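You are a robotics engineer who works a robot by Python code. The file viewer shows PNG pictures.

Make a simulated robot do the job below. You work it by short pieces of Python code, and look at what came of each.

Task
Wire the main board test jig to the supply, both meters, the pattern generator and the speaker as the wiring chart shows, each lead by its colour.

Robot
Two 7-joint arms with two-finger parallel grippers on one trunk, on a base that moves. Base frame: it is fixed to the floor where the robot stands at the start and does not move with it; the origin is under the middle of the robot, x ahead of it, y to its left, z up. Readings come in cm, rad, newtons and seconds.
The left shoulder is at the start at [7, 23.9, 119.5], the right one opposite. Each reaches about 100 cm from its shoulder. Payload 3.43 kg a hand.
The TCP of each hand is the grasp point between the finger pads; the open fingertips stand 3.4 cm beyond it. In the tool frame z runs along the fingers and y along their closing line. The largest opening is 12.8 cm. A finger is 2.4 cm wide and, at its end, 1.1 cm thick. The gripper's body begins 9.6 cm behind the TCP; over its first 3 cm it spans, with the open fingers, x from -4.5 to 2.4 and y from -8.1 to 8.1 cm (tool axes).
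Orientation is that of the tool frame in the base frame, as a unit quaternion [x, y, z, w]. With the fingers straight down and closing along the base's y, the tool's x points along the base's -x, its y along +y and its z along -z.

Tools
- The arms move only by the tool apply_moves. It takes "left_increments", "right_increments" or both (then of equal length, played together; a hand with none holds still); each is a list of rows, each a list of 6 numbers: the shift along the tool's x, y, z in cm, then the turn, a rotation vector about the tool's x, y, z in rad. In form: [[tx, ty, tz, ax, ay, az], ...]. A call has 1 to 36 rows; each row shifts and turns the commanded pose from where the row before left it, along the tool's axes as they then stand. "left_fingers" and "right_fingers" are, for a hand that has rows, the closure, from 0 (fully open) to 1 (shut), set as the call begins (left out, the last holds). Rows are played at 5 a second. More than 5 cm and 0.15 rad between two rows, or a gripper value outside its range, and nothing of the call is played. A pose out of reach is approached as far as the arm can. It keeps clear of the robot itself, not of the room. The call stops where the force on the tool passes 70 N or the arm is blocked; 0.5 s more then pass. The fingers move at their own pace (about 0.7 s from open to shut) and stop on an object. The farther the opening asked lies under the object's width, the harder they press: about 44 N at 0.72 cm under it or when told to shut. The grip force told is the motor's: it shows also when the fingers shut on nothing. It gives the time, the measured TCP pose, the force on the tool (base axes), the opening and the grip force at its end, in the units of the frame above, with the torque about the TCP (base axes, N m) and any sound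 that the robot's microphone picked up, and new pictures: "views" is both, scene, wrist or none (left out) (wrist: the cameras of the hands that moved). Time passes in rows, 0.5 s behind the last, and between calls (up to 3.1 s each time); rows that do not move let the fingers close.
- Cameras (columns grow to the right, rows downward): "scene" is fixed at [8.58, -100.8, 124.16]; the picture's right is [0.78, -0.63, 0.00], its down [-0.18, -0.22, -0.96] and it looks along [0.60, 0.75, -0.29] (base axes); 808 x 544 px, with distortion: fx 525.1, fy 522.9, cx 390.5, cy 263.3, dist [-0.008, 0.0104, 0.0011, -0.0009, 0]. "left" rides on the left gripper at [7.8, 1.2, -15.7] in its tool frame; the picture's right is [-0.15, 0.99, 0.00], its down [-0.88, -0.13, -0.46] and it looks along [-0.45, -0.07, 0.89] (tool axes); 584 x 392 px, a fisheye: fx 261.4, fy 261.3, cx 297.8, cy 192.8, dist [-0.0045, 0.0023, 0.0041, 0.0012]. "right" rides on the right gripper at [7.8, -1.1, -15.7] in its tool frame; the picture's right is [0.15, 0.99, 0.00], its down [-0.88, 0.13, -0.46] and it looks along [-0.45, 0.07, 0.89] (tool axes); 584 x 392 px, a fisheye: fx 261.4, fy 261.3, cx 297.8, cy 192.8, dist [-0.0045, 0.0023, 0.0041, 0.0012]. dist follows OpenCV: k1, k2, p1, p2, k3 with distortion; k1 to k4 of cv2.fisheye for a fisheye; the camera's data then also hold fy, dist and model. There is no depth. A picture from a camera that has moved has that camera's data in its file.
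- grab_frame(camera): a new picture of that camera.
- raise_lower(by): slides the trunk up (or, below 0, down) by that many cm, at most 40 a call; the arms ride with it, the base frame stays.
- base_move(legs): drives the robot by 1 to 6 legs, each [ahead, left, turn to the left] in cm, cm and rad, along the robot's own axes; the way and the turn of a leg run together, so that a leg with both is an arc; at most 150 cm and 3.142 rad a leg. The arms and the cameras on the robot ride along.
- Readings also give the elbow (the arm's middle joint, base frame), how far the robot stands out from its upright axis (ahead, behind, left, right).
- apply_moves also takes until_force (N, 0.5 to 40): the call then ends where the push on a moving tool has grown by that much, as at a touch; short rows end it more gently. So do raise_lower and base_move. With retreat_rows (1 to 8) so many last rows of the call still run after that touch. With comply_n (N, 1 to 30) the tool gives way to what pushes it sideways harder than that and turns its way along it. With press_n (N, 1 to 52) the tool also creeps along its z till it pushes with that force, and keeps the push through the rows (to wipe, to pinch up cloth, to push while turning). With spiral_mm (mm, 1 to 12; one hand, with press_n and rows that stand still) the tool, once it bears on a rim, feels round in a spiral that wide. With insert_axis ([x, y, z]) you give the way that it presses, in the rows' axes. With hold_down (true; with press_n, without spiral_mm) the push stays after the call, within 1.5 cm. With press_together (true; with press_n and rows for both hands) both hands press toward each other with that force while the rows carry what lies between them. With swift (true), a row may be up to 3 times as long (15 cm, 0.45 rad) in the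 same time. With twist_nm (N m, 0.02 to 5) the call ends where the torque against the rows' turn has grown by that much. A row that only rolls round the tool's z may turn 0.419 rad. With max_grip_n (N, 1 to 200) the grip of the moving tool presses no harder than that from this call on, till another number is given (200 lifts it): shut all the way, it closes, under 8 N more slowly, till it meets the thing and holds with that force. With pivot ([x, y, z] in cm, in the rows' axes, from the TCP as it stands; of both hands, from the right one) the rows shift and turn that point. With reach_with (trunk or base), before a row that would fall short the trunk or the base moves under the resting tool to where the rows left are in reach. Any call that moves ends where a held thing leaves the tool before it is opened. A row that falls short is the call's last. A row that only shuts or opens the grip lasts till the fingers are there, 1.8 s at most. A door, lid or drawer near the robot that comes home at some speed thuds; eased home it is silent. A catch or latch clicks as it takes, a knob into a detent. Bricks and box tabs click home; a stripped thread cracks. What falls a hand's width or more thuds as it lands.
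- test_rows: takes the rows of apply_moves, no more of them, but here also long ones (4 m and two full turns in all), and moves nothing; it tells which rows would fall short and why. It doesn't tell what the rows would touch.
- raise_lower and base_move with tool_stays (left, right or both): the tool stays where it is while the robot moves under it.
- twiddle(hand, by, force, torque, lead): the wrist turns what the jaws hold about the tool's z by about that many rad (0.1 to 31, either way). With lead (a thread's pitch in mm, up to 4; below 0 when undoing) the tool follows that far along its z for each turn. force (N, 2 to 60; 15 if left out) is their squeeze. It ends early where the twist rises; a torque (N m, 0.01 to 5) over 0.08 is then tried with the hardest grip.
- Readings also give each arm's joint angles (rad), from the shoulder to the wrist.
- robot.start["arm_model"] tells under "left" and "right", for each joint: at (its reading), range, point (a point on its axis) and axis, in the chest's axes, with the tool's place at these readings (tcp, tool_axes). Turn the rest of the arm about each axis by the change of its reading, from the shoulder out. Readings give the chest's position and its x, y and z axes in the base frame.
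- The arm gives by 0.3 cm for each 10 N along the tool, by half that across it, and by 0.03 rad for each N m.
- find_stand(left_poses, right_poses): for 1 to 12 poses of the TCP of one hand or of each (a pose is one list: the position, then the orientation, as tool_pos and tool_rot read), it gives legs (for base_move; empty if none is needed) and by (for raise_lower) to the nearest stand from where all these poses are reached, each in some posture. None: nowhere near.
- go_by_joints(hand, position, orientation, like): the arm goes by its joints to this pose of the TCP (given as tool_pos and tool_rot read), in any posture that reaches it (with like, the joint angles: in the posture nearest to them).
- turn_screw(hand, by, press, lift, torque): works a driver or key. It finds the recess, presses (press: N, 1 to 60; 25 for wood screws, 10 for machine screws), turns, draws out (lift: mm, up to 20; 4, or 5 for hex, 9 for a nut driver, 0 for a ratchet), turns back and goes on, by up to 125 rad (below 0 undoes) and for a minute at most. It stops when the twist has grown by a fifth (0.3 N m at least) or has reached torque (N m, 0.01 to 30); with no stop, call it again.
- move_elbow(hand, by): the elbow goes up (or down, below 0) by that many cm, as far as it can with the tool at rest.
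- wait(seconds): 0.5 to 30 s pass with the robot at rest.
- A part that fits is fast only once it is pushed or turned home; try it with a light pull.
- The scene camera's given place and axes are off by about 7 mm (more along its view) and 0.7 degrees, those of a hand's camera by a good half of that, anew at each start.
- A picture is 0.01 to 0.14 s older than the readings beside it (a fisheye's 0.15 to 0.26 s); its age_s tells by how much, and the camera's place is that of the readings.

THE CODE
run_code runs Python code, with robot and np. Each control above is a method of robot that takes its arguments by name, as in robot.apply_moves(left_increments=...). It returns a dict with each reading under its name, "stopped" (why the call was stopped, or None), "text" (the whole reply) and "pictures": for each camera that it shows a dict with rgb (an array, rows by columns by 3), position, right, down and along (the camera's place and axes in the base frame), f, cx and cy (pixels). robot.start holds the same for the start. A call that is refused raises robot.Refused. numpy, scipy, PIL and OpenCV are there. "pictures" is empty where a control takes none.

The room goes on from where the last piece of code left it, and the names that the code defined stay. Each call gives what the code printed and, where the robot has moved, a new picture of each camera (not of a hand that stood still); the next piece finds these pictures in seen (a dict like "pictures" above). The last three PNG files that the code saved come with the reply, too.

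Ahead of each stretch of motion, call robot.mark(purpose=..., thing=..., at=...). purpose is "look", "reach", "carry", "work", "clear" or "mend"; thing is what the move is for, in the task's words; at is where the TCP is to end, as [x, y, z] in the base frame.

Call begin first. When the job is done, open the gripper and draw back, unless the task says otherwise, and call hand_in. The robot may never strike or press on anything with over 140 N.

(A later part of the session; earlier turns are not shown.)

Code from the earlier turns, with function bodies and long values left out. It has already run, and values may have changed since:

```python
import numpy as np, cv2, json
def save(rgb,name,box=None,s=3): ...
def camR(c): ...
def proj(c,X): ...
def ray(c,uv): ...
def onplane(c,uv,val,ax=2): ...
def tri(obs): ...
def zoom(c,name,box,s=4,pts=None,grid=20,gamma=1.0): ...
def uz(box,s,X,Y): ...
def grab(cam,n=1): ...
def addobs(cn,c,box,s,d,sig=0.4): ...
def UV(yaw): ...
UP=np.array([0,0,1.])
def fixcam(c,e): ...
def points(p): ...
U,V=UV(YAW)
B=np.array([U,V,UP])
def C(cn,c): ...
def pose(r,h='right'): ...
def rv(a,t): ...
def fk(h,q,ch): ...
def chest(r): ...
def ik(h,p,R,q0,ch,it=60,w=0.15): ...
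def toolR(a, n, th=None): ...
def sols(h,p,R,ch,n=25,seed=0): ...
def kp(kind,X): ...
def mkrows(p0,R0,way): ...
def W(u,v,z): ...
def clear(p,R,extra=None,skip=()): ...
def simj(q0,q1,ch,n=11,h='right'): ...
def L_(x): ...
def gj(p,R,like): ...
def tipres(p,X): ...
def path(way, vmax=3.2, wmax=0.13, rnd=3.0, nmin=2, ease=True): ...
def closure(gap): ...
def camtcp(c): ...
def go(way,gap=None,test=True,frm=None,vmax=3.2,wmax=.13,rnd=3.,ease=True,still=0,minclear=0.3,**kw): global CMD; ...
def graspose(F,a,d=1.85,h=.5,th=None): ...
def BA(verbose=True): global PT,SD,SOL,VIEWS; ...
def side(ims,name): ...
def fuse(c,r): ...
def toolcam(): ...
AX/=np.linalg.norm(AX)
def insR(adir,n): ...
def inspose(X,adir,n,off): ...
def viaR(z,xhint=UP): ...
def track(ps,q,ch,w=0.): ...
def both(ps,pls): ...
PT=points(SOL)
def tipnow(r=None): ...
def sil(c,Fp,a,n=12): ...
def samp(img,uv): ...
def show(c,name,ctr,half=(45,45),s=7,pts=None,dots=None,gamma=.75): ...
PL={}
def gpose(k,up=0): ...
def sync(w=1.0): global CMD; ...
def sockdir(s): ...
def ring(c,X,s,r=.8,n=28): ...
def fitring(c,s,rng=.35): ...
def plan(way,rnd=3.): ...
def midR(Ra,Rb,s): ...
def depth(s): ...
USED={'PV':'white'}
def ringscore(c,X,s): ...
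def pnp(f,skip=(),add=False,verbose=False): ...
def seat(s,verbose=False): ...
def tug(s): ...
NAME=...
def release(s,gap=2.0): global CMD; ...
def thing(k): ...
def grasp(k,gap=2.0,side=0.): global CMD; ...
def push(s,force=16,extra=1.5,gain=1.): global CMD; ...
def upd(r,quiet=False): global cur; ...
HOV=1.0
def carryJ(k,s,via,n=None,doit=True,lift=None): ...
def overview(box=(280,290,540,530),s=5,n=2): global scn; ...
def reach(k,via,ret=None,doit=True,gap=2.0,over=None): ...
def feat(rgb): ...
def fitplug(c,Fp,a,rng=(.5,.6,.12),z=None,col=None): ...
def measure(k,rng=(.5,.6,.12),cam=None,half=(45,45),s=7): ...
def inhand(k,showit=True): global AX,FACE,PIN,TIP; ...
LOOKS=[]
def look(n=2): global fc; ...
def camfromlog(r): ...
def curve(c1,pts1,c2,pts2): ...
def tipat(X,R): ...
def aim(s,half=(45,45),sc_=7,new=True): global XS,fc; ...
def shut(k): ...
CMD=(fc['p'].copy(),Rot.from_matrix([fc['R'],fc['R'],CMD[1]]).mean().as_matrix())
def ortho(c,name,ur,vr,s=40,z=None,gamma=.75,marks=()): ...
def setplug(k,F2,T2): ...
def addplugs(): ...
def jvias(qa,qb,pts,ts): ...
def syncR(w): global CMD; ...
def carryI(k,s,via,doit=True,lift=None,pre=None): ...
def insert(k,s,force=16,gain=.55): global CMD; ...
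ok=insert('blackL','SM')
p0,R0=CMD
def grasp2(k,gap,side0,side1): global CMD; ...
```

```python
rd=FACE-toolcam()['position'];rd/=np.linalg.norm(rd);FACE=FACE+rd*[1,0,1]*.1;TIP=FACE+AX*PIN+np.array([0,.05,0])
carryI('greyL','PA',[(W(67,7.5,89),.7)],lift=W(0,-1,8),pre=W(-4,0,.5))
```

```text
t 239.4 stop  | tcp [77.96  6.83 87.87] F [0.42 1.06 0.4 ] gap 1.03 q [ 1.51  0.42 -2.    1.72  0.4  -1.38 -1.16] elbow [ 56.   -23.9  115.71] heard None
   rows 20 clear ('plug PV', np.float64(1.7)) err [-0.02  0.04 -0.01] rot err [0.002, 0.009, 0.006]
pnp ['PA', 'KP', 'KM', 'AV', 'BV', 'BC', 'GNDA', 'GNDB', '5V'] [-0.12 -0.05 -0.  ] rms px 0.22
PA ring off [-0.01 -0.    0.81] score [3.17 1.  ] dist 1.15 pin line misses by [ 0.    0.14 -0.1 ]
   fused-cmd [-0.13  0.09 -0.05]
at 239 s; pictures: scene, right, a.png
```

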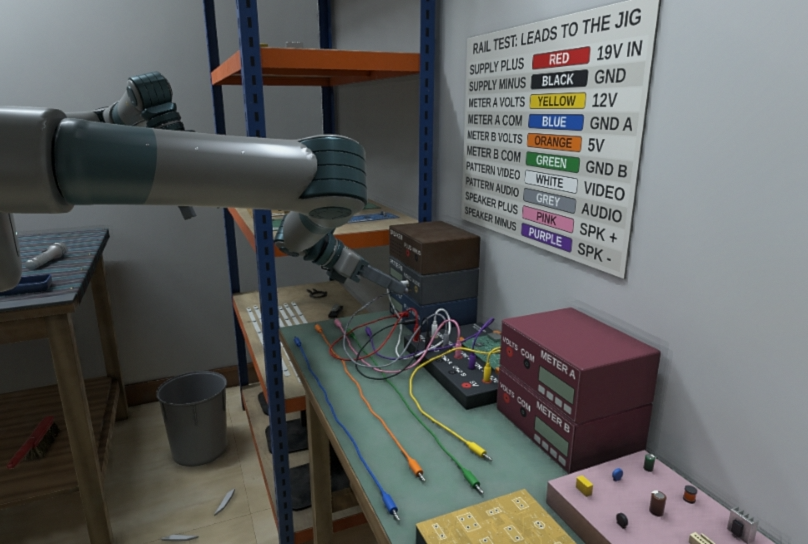

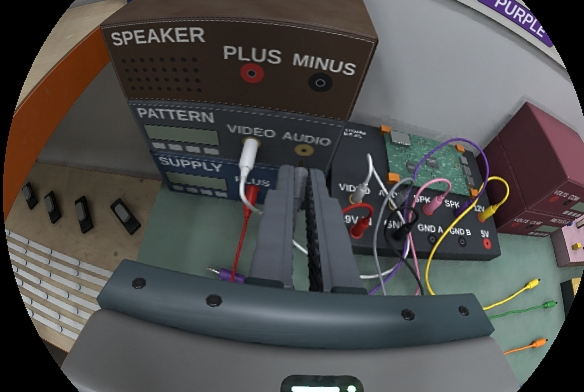

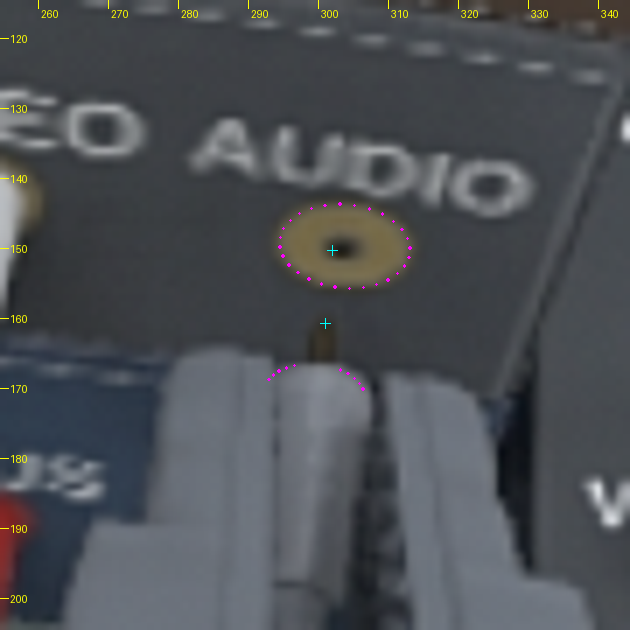

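```python
ok=insert('greyL','PA',gain=.7)
if ok: release('PA')
```

```text
press 4.2 s:  it sank and bears again, or is held from two sides; the com | heard snap went [0.75 0.07 0.22] depth 0.94 of 1.03 F [-3.48 -0.92  2.2 ] gap 1.03
PA face gap 0.02 [-0.02  0.05  0.04]
pull: from 3.5 stopped in row 8 (ri now -1.0 heard None
PA face gap 0.02 [-0.02  0.04  0.  ]
released: gap 2.02 F [0.3 0.4 0.1] None
at 247 s; pictures: scene, right, a.png
```

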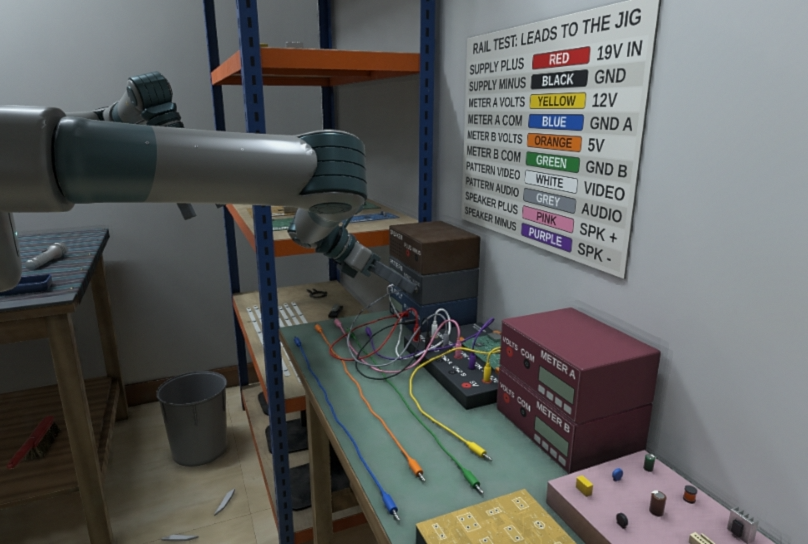

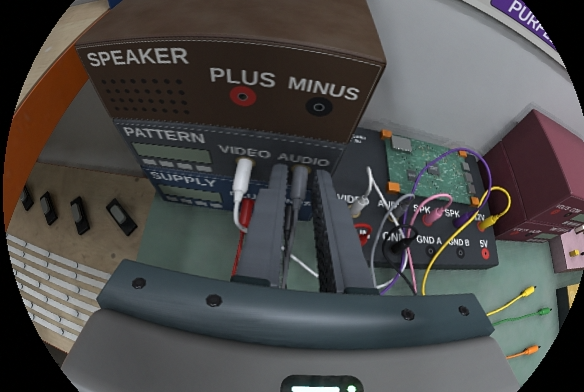

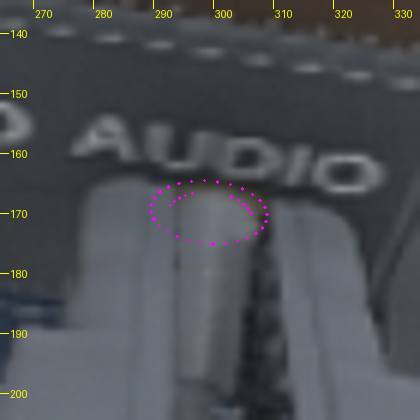

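```python
p0,R0=CMD;setplug('pinkL',(69.5,21.0),(69.45,18.2))
reach('pinkL',[(W(68.5,12.5,90),.6)],ret=-R0[:,2]*7,gap=2.0,over=UP*5)
overview((280,270,520,430),5)
```

```text
t 251.5 stop  | tcp [69.44 16.9  79.57] F [-0.19 -0.06 -0.1 ] gap 2.02 q [ 1.41  0.5  -2.08  1.35  0.01  0.33 -1.8 ] elbow [ 55.25 -27.76 111.6 ] heard None
   rows 18 clear ('plug PA', np.float64(1.4)) err [ 0.01 -0.01  0.19] rot err [-0.0, 0.018, -0.0]
pinkL moved by / score [-0.1  -0.02 -0.    0.63] face [69.61 20.98 74.62] dir [0.019, 1.0, 0.0]
at 252 s; pictures: scene, right, a.png, b.png
```

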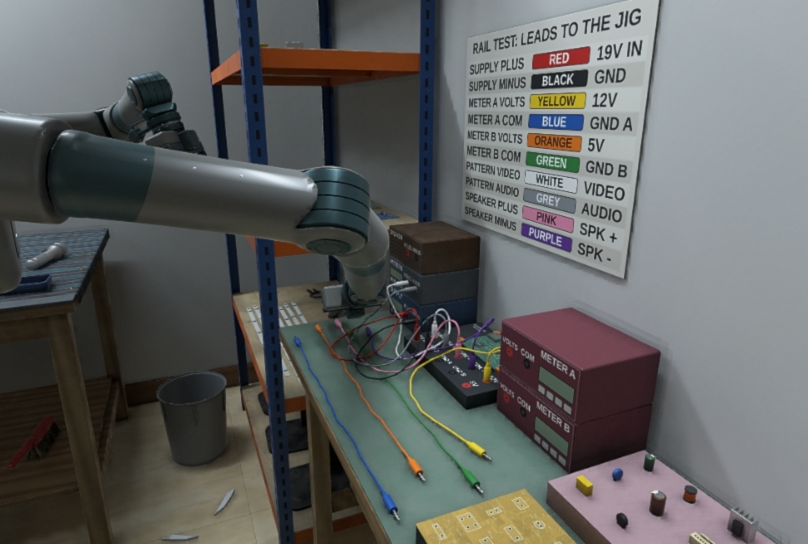

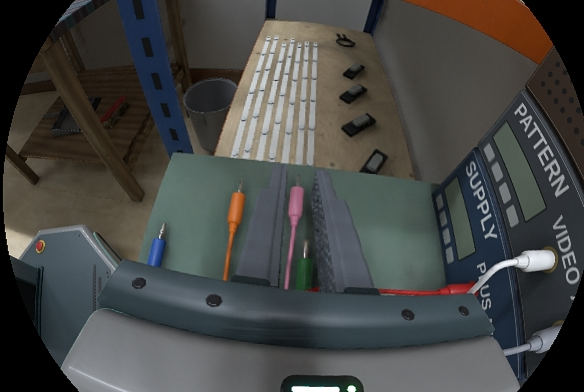

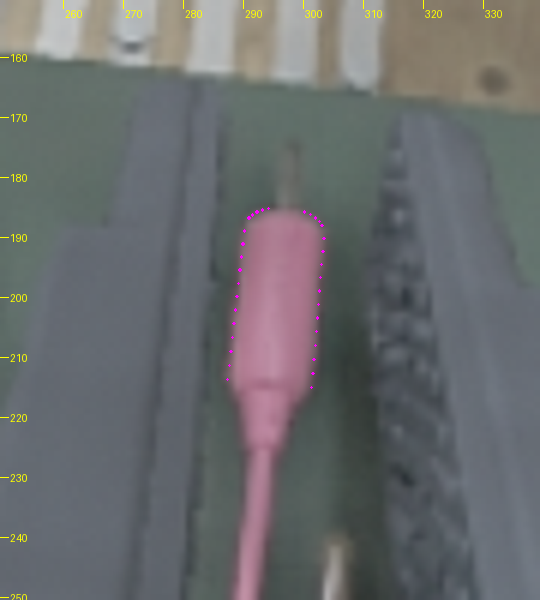

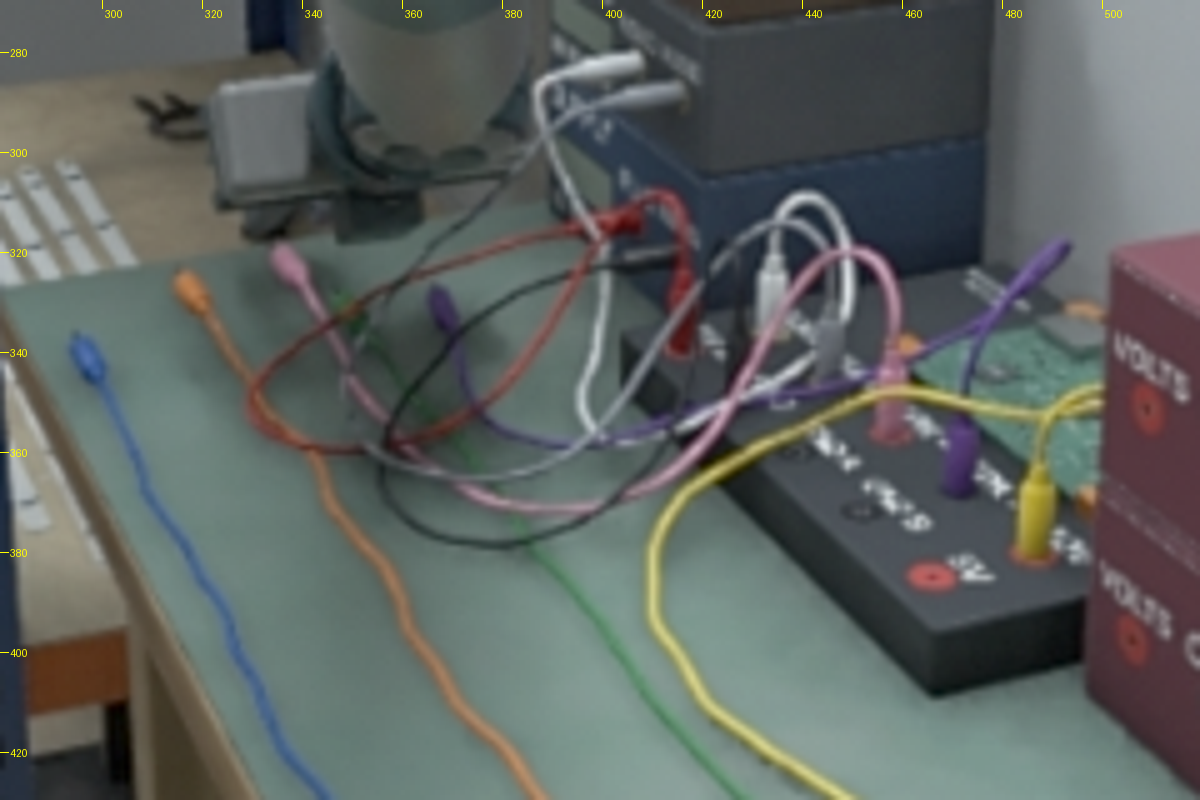

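```python
syncR(.8);grasp('pinkL')
p0,R0=CMD;pI,RI=inspose(PT['KP'],U,UP,HOV)
way=[(p0+W(-2,-1,4.5),R0),(W(61,10,85),midR(R0,RI,.25)),(W(61,4,91),midR(R0,RI,.6)),(pI+W(-7,-2,1),RI)]
plan(way+[(pI,RI)])
```

```text
t 254.6 stop stopped in row 9 (right hand): the force on the tool changed by as muc | tcp [69.28 16.77 76.86] F [1.23 0.78 1.9 ] gap 2.03 q [ 1.35  0.49 -2.05  1.3  -0.01  0.33 -1.82] elbow [ 55.04 -26.92 109.42] heard None
   rows 9 clear ('shelf', np.float64(4.0)) err [-0.25 -0.12  0.23] rot err [-0.004, 0.009, 0.001]
gap 1.05 F [-0.1  -0.03  0.8 ]
corner reading off by 0.10
in hand: shift 0.16 face [0.39 0.   4.8 ] ax [0.53 0.   0.85]
18 ('stk', np.float64(1.1))
[[ 1.36  0.5  -2.05  1.33 -0.01  0.32 -1.82  0.  ]
 [ 1.44  0.74 -2.04  1.93  0.02 -0.3  -1.75  0.  ]
 [ 1.39  0.82 -1.92  2.28  0.08 -1.03 -1.58  0.  ]
 [ 1.42  0.57 -1.77  2.15  0.3  -1.57 -1.38  0.  ]
 [ 1.44  0.4  -1.7   1.75  0.41 -1.57 -1.39  0.  ]]
every row is in reach
at 256 s; pictures: scene, right, a.png
```

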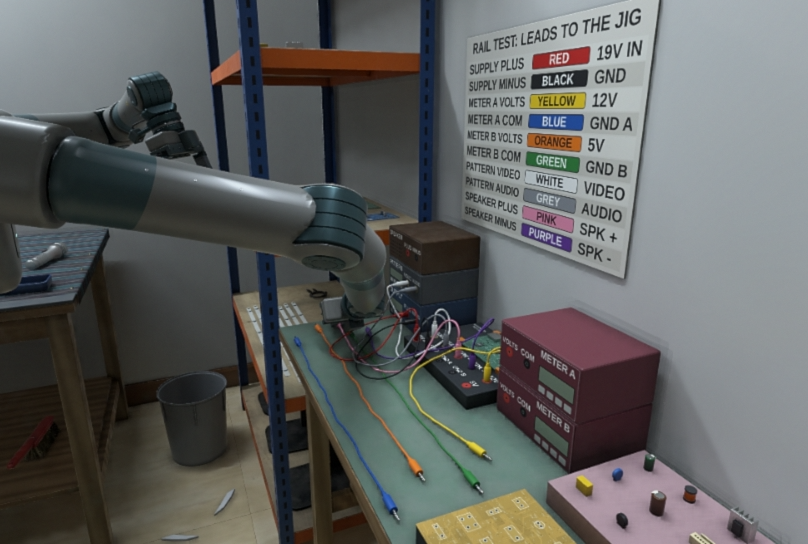

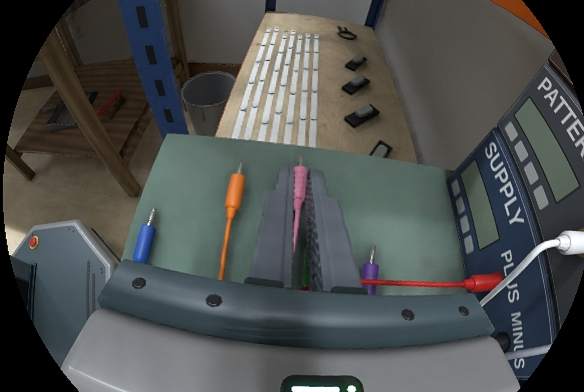

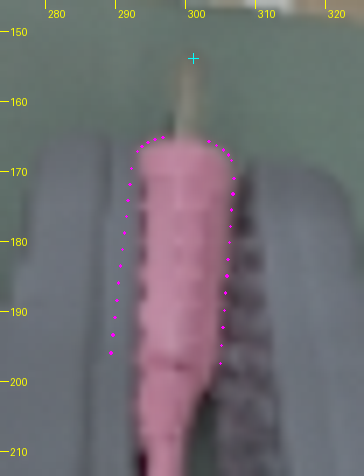

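```python
robot.mark(purpose='carry',thing='pink lead to SPEAKER PLUS',at=L_(inspose(PT['KP'],U,UP,0)[0]))
r=go(way,vmax=2.6,wmax=.12,rnd=3.);look()
overview((280,220,520,430),5)
```

```text
t 259.9 stop  | tcp [70.1   9.41 96.21] F [-0.32  0.01  0.8 ] gap 1.05 q [ 1.47  0.42 -1.72  1.97  0.45 -1.73 -1.3 ] elbow [ 56.25 -23.31 114.79] heard None
   rows 18 clear ('shelf', np.float64(4.2)) err [-0.15  0.09  0.14] rot err [-0.003, 0.011, 0.004]
at 260 s; pictures: scene, right, b.png
```

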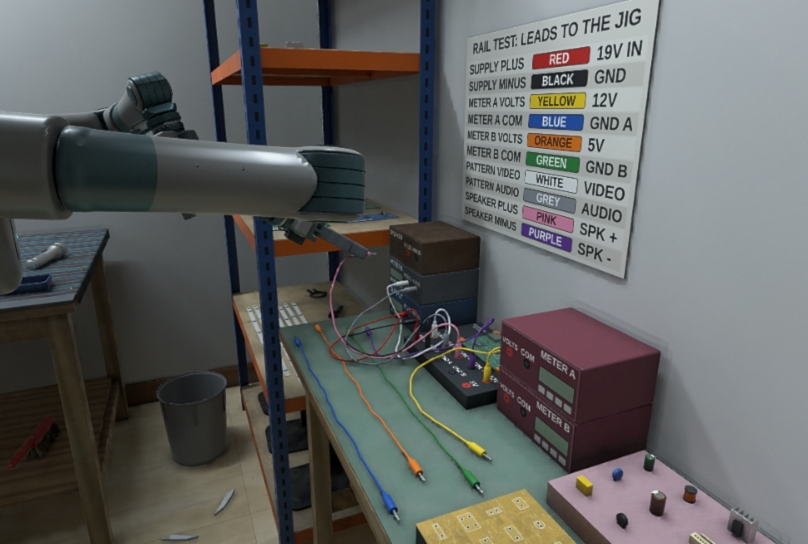

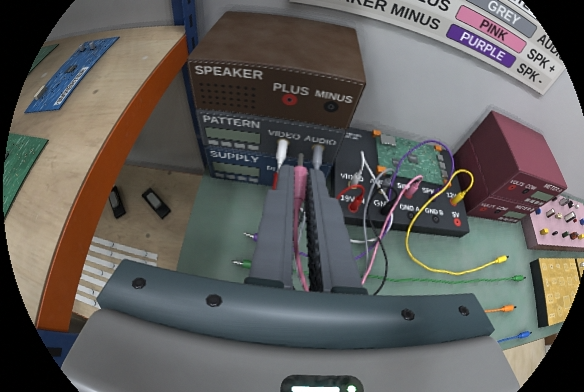

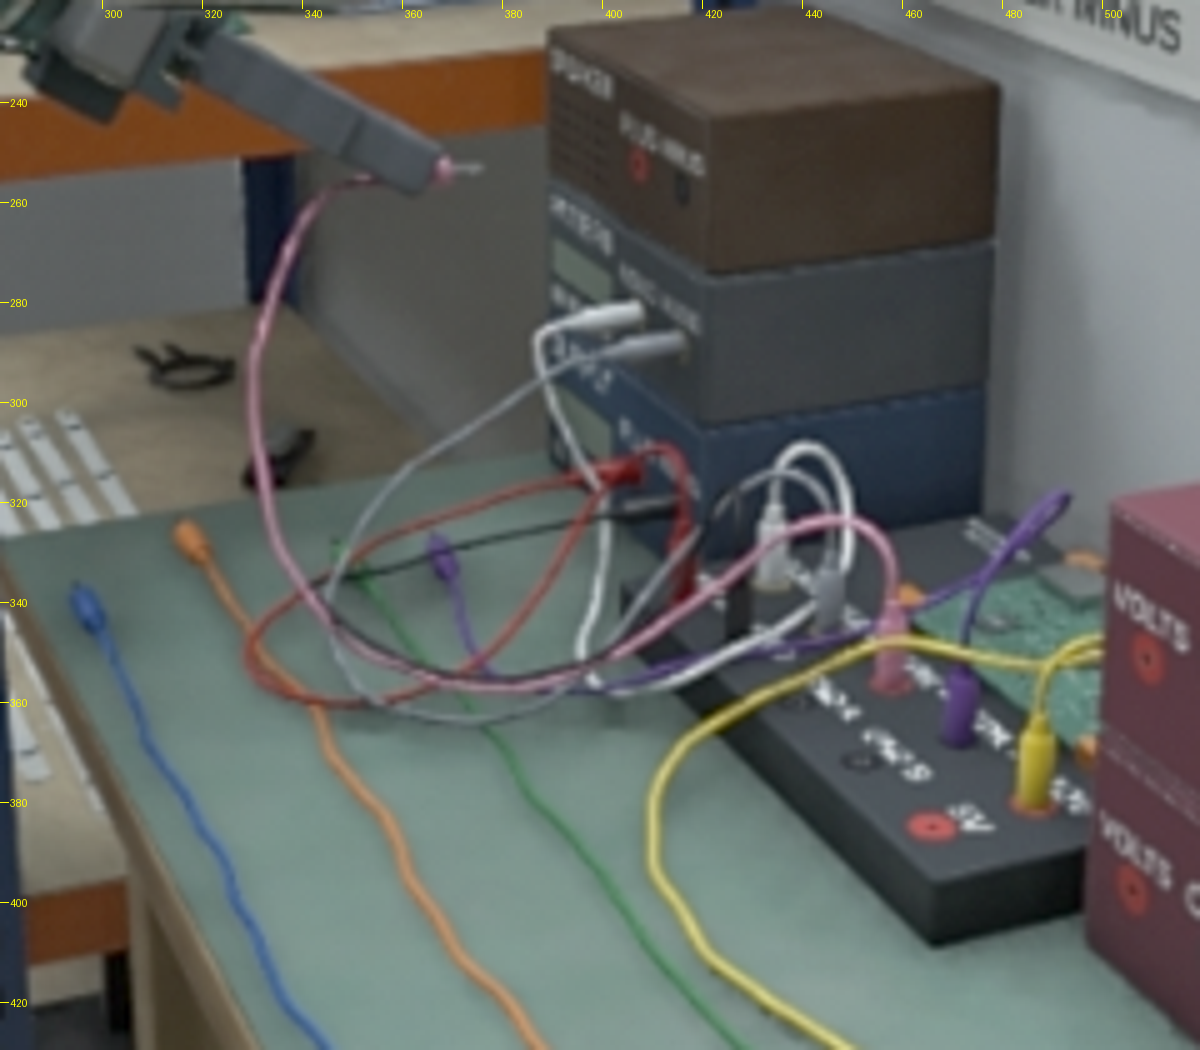

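```python
syncR(.7);sync(.6)
r=go([(pI-U*3,RI),(pI,RI)],vmax=2.,rnd=1.5);aim('KP');print('   fused-cmd',B@(fc['p']-CMD[0]))
```

```text
t 261.6 stop  | tcp [77.19 11.32 95.05] F [-0.01  0.73  0.4 ] gap 1.05 q [ 1.46  0.39 -1.72  1.73  0.43 -1.54 -1.38] elbow [ 55.93 -22.15 114.04] heard None
   rows 6 clear ('stk', np.float64(3.4)) err [-0.06 -0.   -0.02] rot err [0.0, 0.002, 0.0]
pnp ['KP', 'KM', 'AV', 'BC', 'GNDA', 'GNDB', '5V'] [-0.07 -0.09 -0.01] rms px 0.26
KP ring off [ 0.  -0.   0.8] score [2.01 1.  ] dist 1.07 pin line misses by [-0.   -0.02 -0.05]
   fused-cmd [-0.07 -0.02 -0.04]
at 262 s; pictures: scene, right, a.png
```

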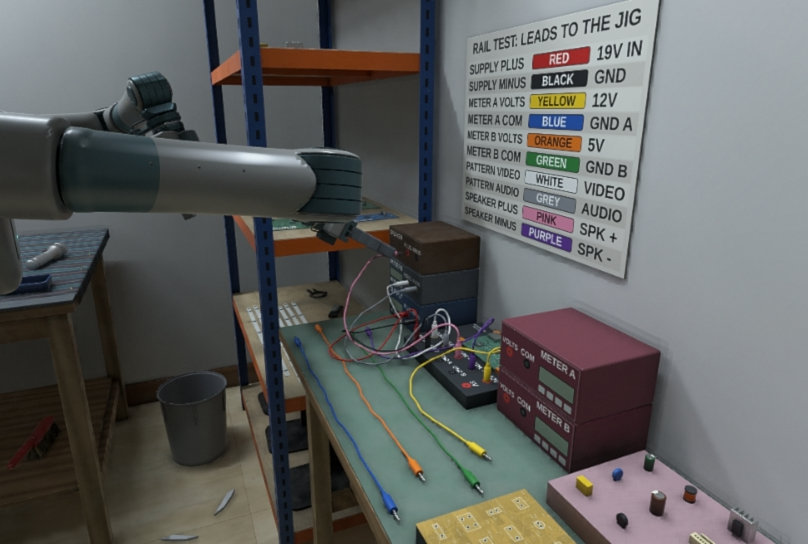

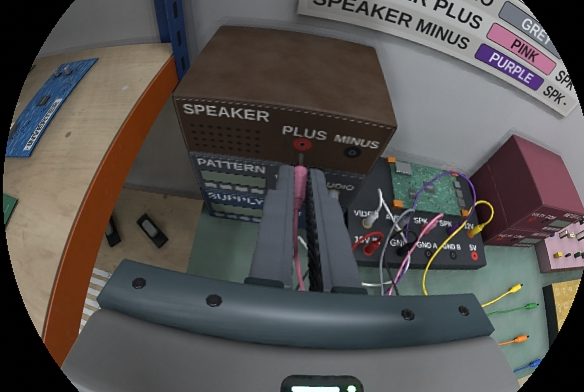

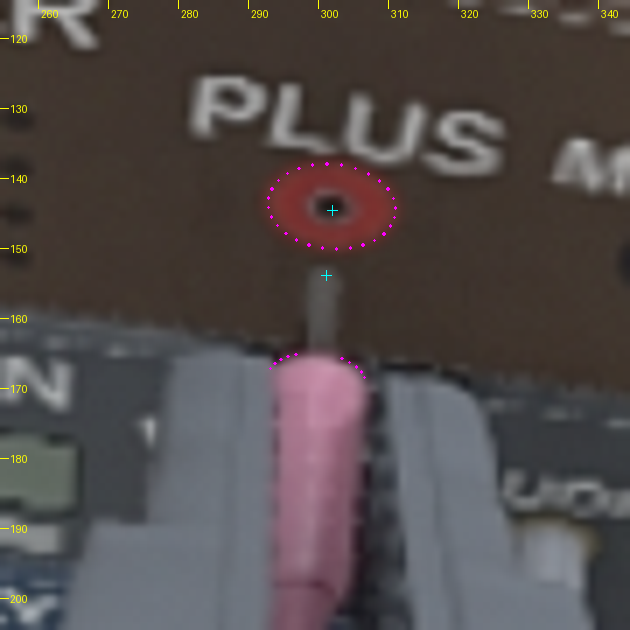

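```python
ok=insert('pinkL','KP')
if ok: release('KP')
overview((280,220,520,430),5)
```

```text
press 3.6 s:  it sank and bears again, or is held from two sides; the com | heard None went [1.54 0.1  0.08] depth 1.56 of 1.60 F [-1.63 -0.48  0.4 ] gap 1.05
pnp: only []
KP face gap 0.04 [-0.04  0.07 -0.12]
NOT HOME
at 266 s; pictures: scene, right, a.png, b.png
```

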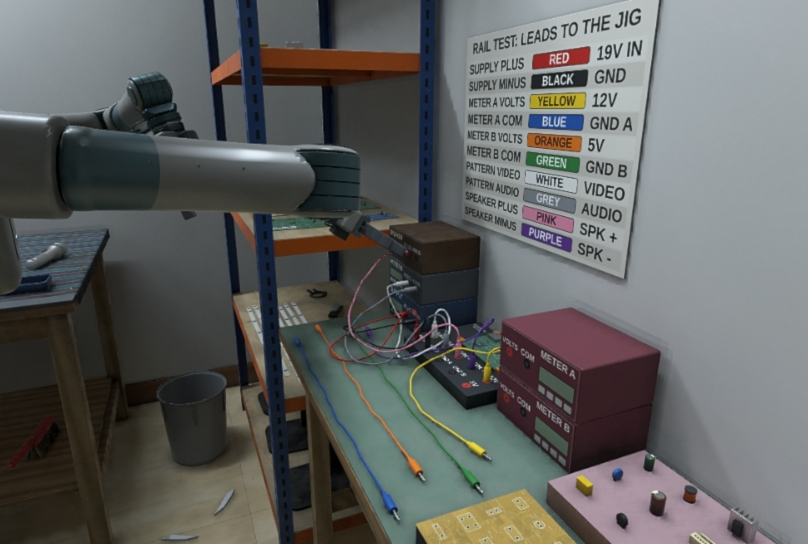

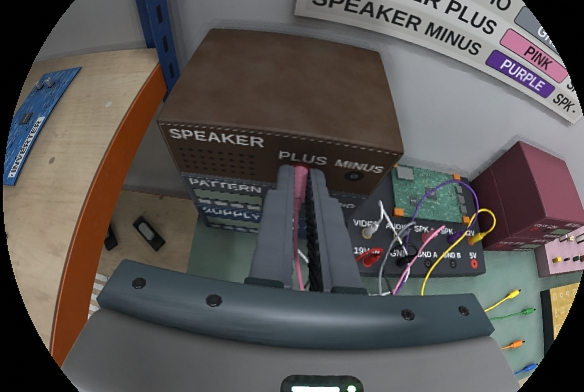

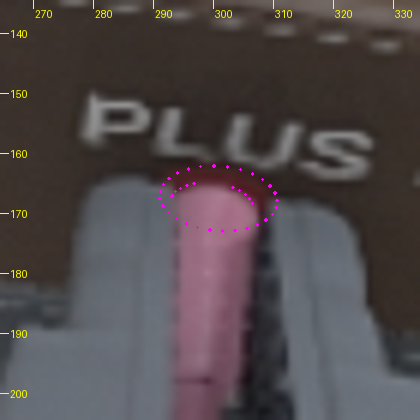

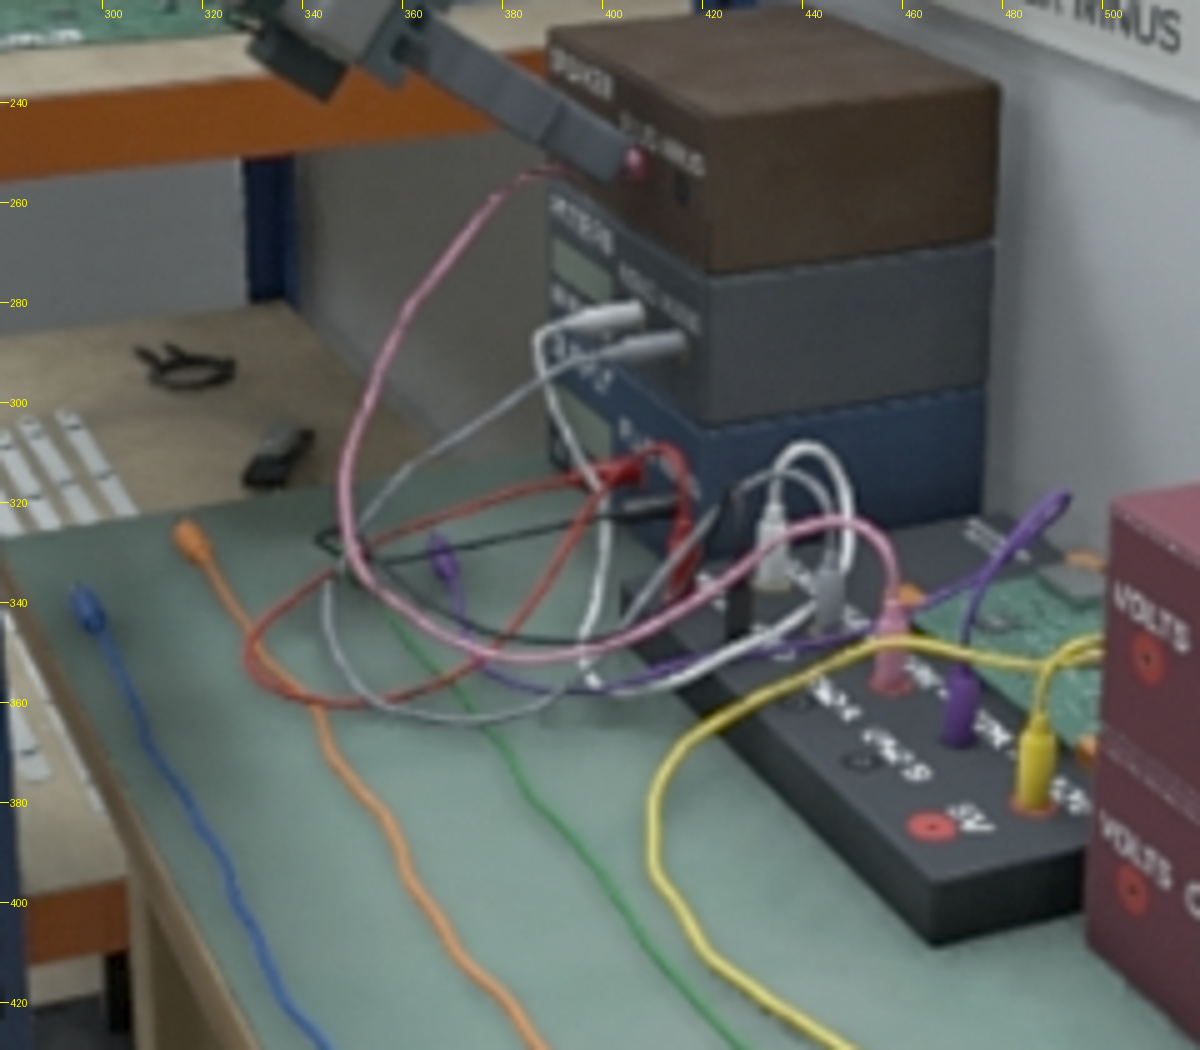

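```python
def home(k,s,force=17):
    global CMD
    robot.mark(purpose='work',thing=k[:-1]+' plug home in '+NAME[s],at=L_(CMD[0]+sockdir(s)*.1))
    r=upd(robot.apply_moves(right_increments=[L_(np.r_[AX*.2,0,0,0])]*10,until_force=force),quiet=True);look()
    print('push:',(r['stopped'] or '')[:22],'heard',r.get('heard'),'depth %.2f of %.2f'%(depth(s),PIN),'F',B@np.array(r['right_force']))
    CMD=(fc['p'].copy(),CMD[1])
    show(C('right',fc),'a.png',(300,170),half=(35,35),s=6,dots=sil(toolcam(),FACE,AX)[0][-10:]);seat(s);return r
r=home('pinkL','KP')
```

```text
push: stopped in row 7 (righ heard snap depth 1.73 of 1.60 F [-5.69 -0.84  2.8 ]
pnp: only []
KP face gap -0.13 [ 0.13  0.05 -0.13]
at 268 s; pictures: scene, a.png
```

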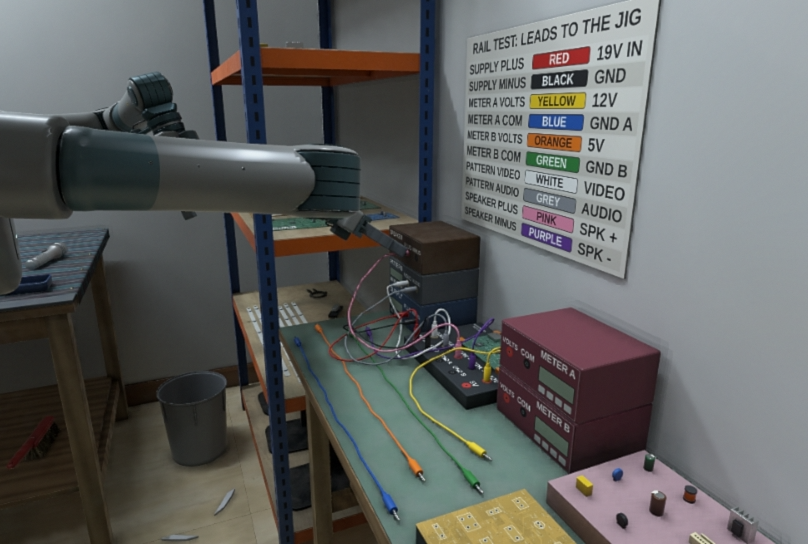

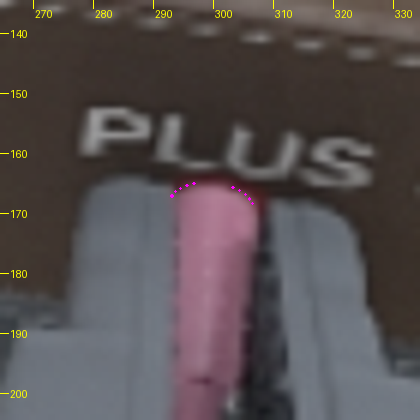

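```python
tug('KP');USED['KP']='pink';addplugs();release('KP')
tl=lambda t:min(LOOKS,key=lambda f:np.linalg.norm(B@f['p']-t))
fa=tl([62.8,10.2,79.8]);fb=tl([69.3,16.8,76.9]);print(B@fa['p'],B@fb['p'])
curve(C('right',fb),[(370,283),(400,284),(440,283)],C('right',fa),[(355,230),(380,220),(400,217),(420,217),(450,219),(480,222)])
measure('purpleL',cam=C('right',fa),half=(30,30),s=6)
```

```text
pull: from 5.7 stopped in row 10 (r now -1.8 heard None
pnp: only []
KP face gap -0.12 [ 0.12  0.03 -0.2 ]
released: gap 2.02 F [ 1.1 -0.2  0.3] None
[62.8  10.35 79.79] [69.31 16.88 76.95]
   (370, 283) [74.09 11.76 76.67] 0.3
   (400, 284) [76.06 11.64 77.02] 0.1
   (440, 283) [79.27 11.63 77.07] 0.5
purpleL moved by / score [ 0.18 -0.02  0.01  0.53] face [74.86 13.51 74.62] dir [0.152, 0.988, 0.0]
at 272 s; pictures: scene, right, a.png
```

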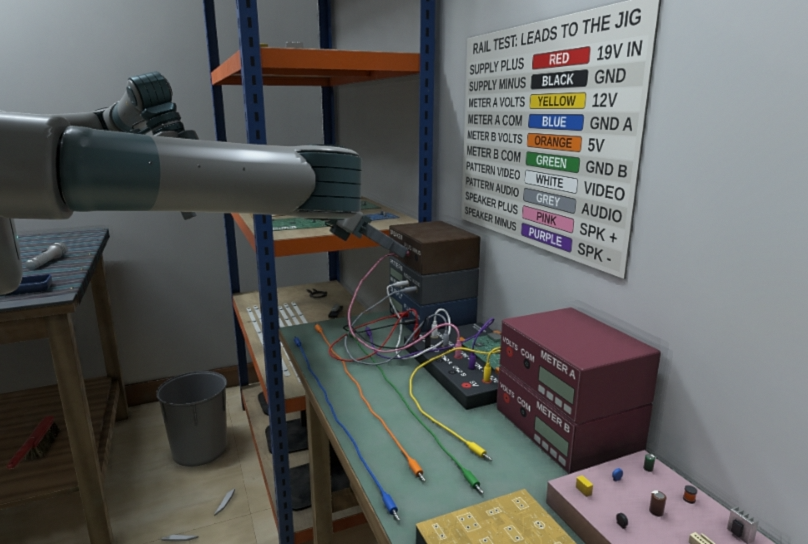

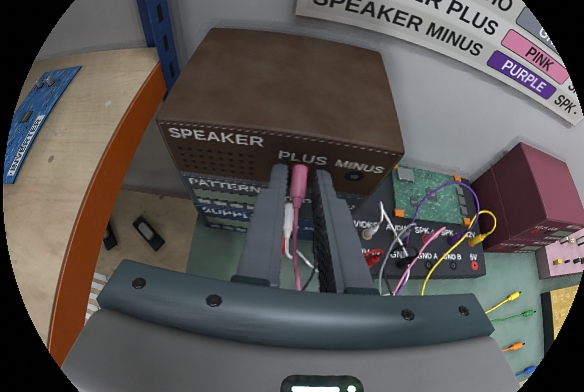

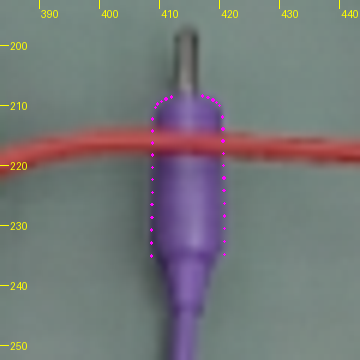

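```python
p0,R0=CMD;pg,Rg=gpose('purpleL');a=PL['purpleL'][1];ph=pg-a*1.9+UP*2.8
way=[(p0-R0[:,2]*6.5,R0),(W(68,6,94),midR(R0,Rg,.75)),(ph+W(-4,0,6),Rg),(ph+W(-.5,0,1.5),Rg),(ph,Rg)]
ps=path([CMD]+way,rnd=2.);print([clear(*x,skip=('table',)) for x in ps[-7:]],clear(pg-a*1.9,Rg,skip=('table',)),clear(pg,Rg,skip=('table',)))
robot.mark(purpose='reach',thing=thing('purpleL'),at=L_(pg))
r=go(way,gap=2.0,minclear=0.2,rnd=2.,vmax=2.6);measure('purpleL',half=(45,50),s=6,rng=(.3,.3,.06))
overview((280,220,520,430),4)
```

```text
[('plug KP', np.float64(8.8)), ('plug KP', np.float64(8.7)), ('plug PV', np.float64(8.0)), ('plug PV', np.float64(7.1)), ('plug 19V', np.float64(5.6)), ('plug 19V', np.float64(3.6)), ('plug 19V', np.float64(2.7))] ('plug 19V', np.float64(1.7)) ('plug 19V', np.float64(1.2))
t 276.1 stop  | tcp [73.57  7.47 79.7 ] F [ 0.29 -0.64  1.2 ] gap 2.02 q [ 1.54  0.6  -2.32  1.39  0.58  0.36 -2.24] elbow [ 54.69 -31.82 115.65] heard None
   rows 19 clear ('stk', np.float64(1.3)) err [-0.38 -0.11  0.02] rot err [-0.001, 0.019, -0.004]
purpleL moved by / score [-0.09  0.05  0.01  0.47] face [74.94 13.55 74.62] dir [0.138, 0.99, 0.0]
at 276 s; pictures: scene, right, a.png, b.png
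```

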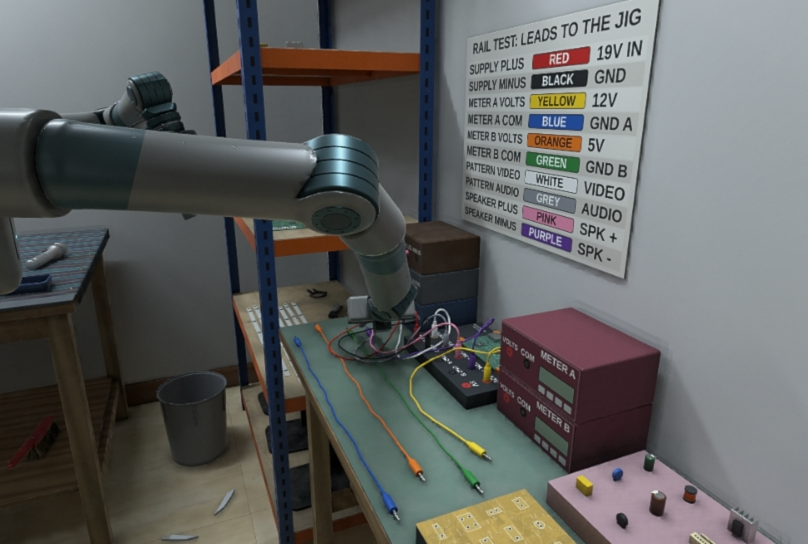

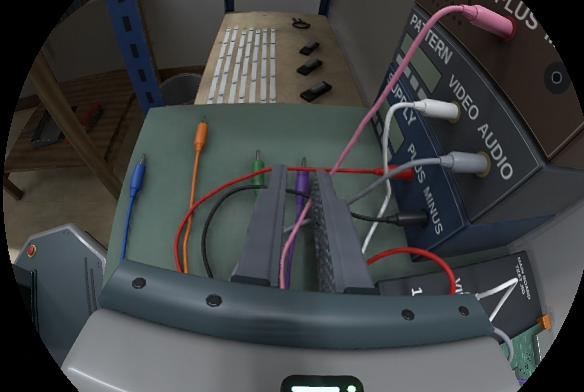

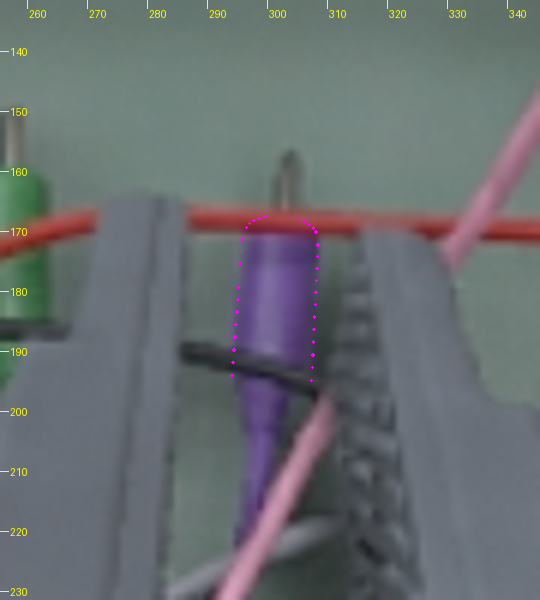

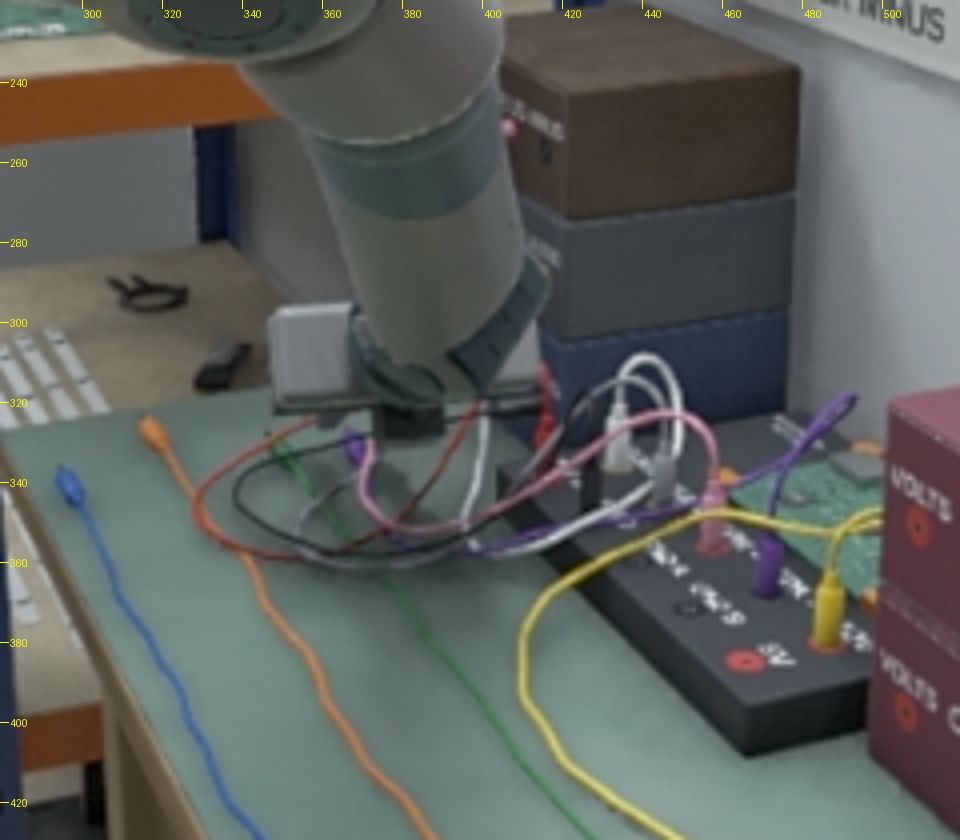

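```python
syncR(.8);sync(.7)
pg,Rg=gpose('purpleL');a=PL['purpleL'][1]
way=[(pg-a*1.2+UP*4.6,Rg),(pg+a*3.1+UP*4.4,Rg),(pg+a*3.4+UP*.35,Rg),(pg+UP*.3,Rg)]
print([clear(*x,skip=('table',)) for x in way])
robot.mark(purpose='mend',thing='purple lead, left plug: push the crossing cables back',at=L_(pg))
r=go(way,gap=2.6,minclear=0.3,rnd=.8,vmax=1.2,until_force=5);measure('purpleL',half=(45,50),s=6,rng=(.3,.3,.06))
```

```text
[('plug SP', np.float64(3.7)), ('plug PA', np.float64(2.6)), ('plug PA', np.float64(1.0)), ('plug 19V', np.float64(0.9))]
t 281.7 stop  | tcp [74.24  9.47 77.29] F [0.39 1.16 0.6 ] gap 2.64 q [ 1.46  0.55 -2.26  1.28  0.52  0.39 -2.22] elbow [ 54.95 -29.91 112.38] heard None
   rows 13 clear ('plug 19V', np.float64(0.8)) err [-0.13 -0.02  0.11] rot err [0.004, 0.0, -0.003]
purpleL moved by / score [ 0.03 -0.05 -0.04  0.41] face [74.97 13.49 74.62] dir [0.183, 0.983, 0.0]
at 282 s; pictures: scene, right, a.png
```

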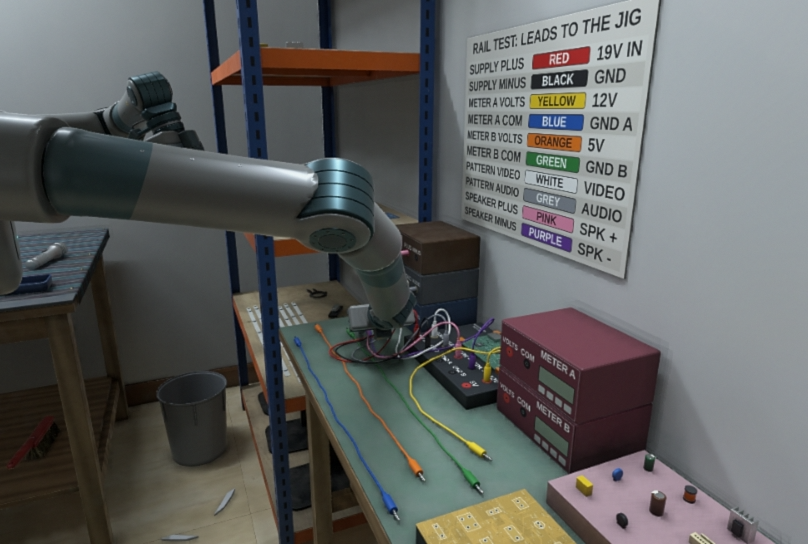

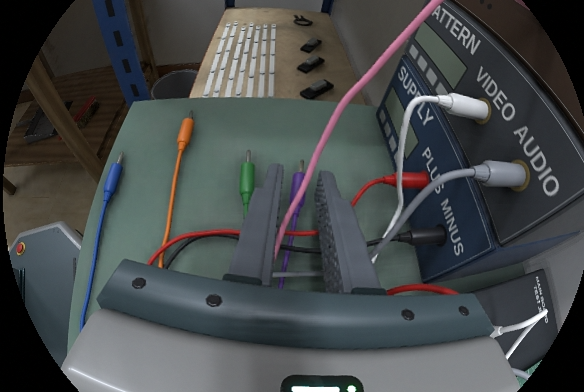

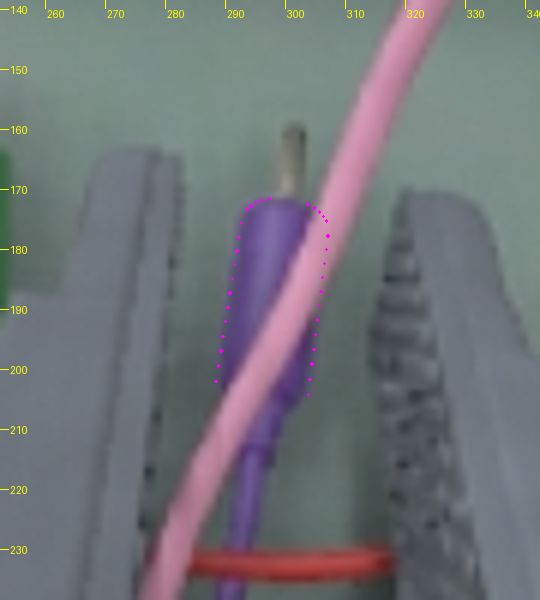

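```python
setplug('purpleL',(74.95,13.5),(74.95-.155*2.8,13.5-2.77));sync(.6);pg,Rg=gpose('purpleL')
robot.mark(purpose='reach',thing=thing('purpleL'),at=L_(pg))
r=go([(pg+UP*.15,Rg),(pg-UP*.35,Rg)],vmax=.2,rnd=.1,ease=False,until_force=2.5,test=False,minclear=0)
dz=pose(r)[0][2]-pg[2];print(dz);CMD=(pg-UP*.08,Rg)
if dz<.17: shut('purpleL')
```

```text
t 283.2 stop stopped in row 4 (right hand): the force on the tool changed by as muc | tcp [74.43  9.4  76.79] F [0.58 0.17 2.  ] gap 2.65 q [ 1.45  0.55 -2.25  1.29  0.52  0.37 -2.22] elbow [ 55.21 -29.68 112.22] heard None
   rows 4 clear ('plug 19V', np.float64(1.1)) err [ 0.11 -0.05  0.26] rot err [-0.0, 0.0, -0.003]
-0.0893832137806072
gap 1.02 F [0.01 1.04 1.5 ]
corner reading off by -0.01
in hand: shift 0.1 face [0.35 0.   4.74] ax [0.53 0.   0.85]
at 284 s; pictures: scene, right, a.png
```

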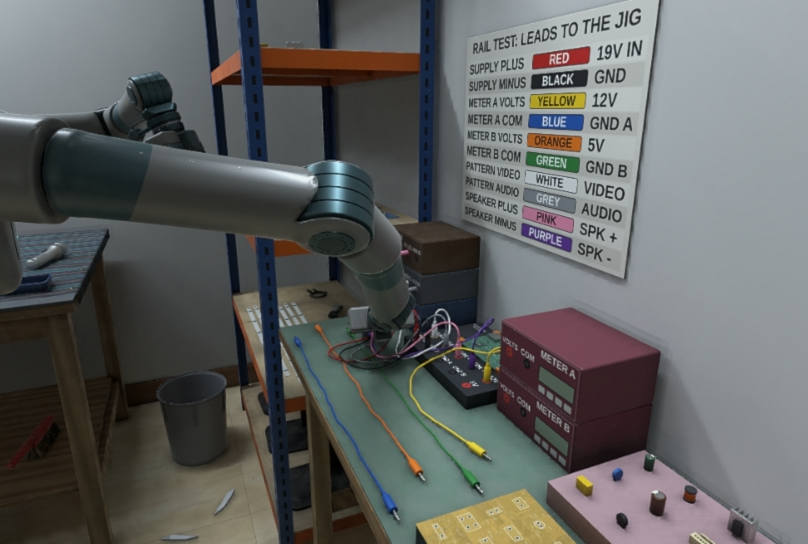

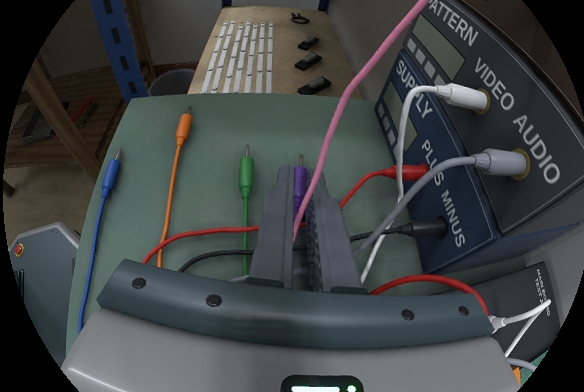

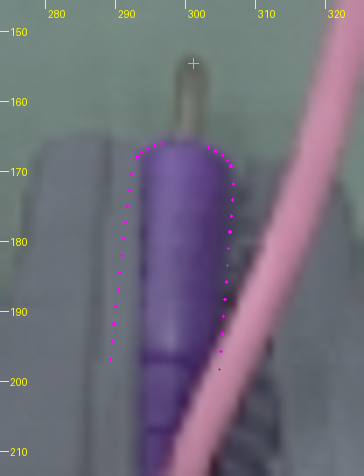

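```python
p0,R0=CMD;pI,RI=inspose(PT['KM'],U,UP,HOV)
way=[(p0+W(-3.5,0,4.5),R0),(W(67,6,89),midR(R0,RI,.55)),(pI+W(-6,0,0),RI)]
robot.mark(purpose='carry',thing='purple lead to SPEAKER MINUS',at=L_(inspose(PT['KM'],U,UP,0)[0]))
r=go(way,vmax=1.6,wmax=.1,rnd=2.5,until_force=3.5);look()
overview((280,220,520,430),5)
```

```text
t 293.3 stop  | tcp [71.37  6.9  95.22] F [-0.58 -0.17 -0.5 ] gap 1.02 q [ 1.18  0.48 -1.38  1.99  0.22 -1.78 -1.6 ] elbow [ 53.51 -26.78 104.69] heard None
   rows 20 clear ('plug 19V', np.float64(1.4)) err [0.02 0.16 0.13] rot err [-0.001, 0.002, 0.002]
at 293 s; pictures: scene, right, b.png
```

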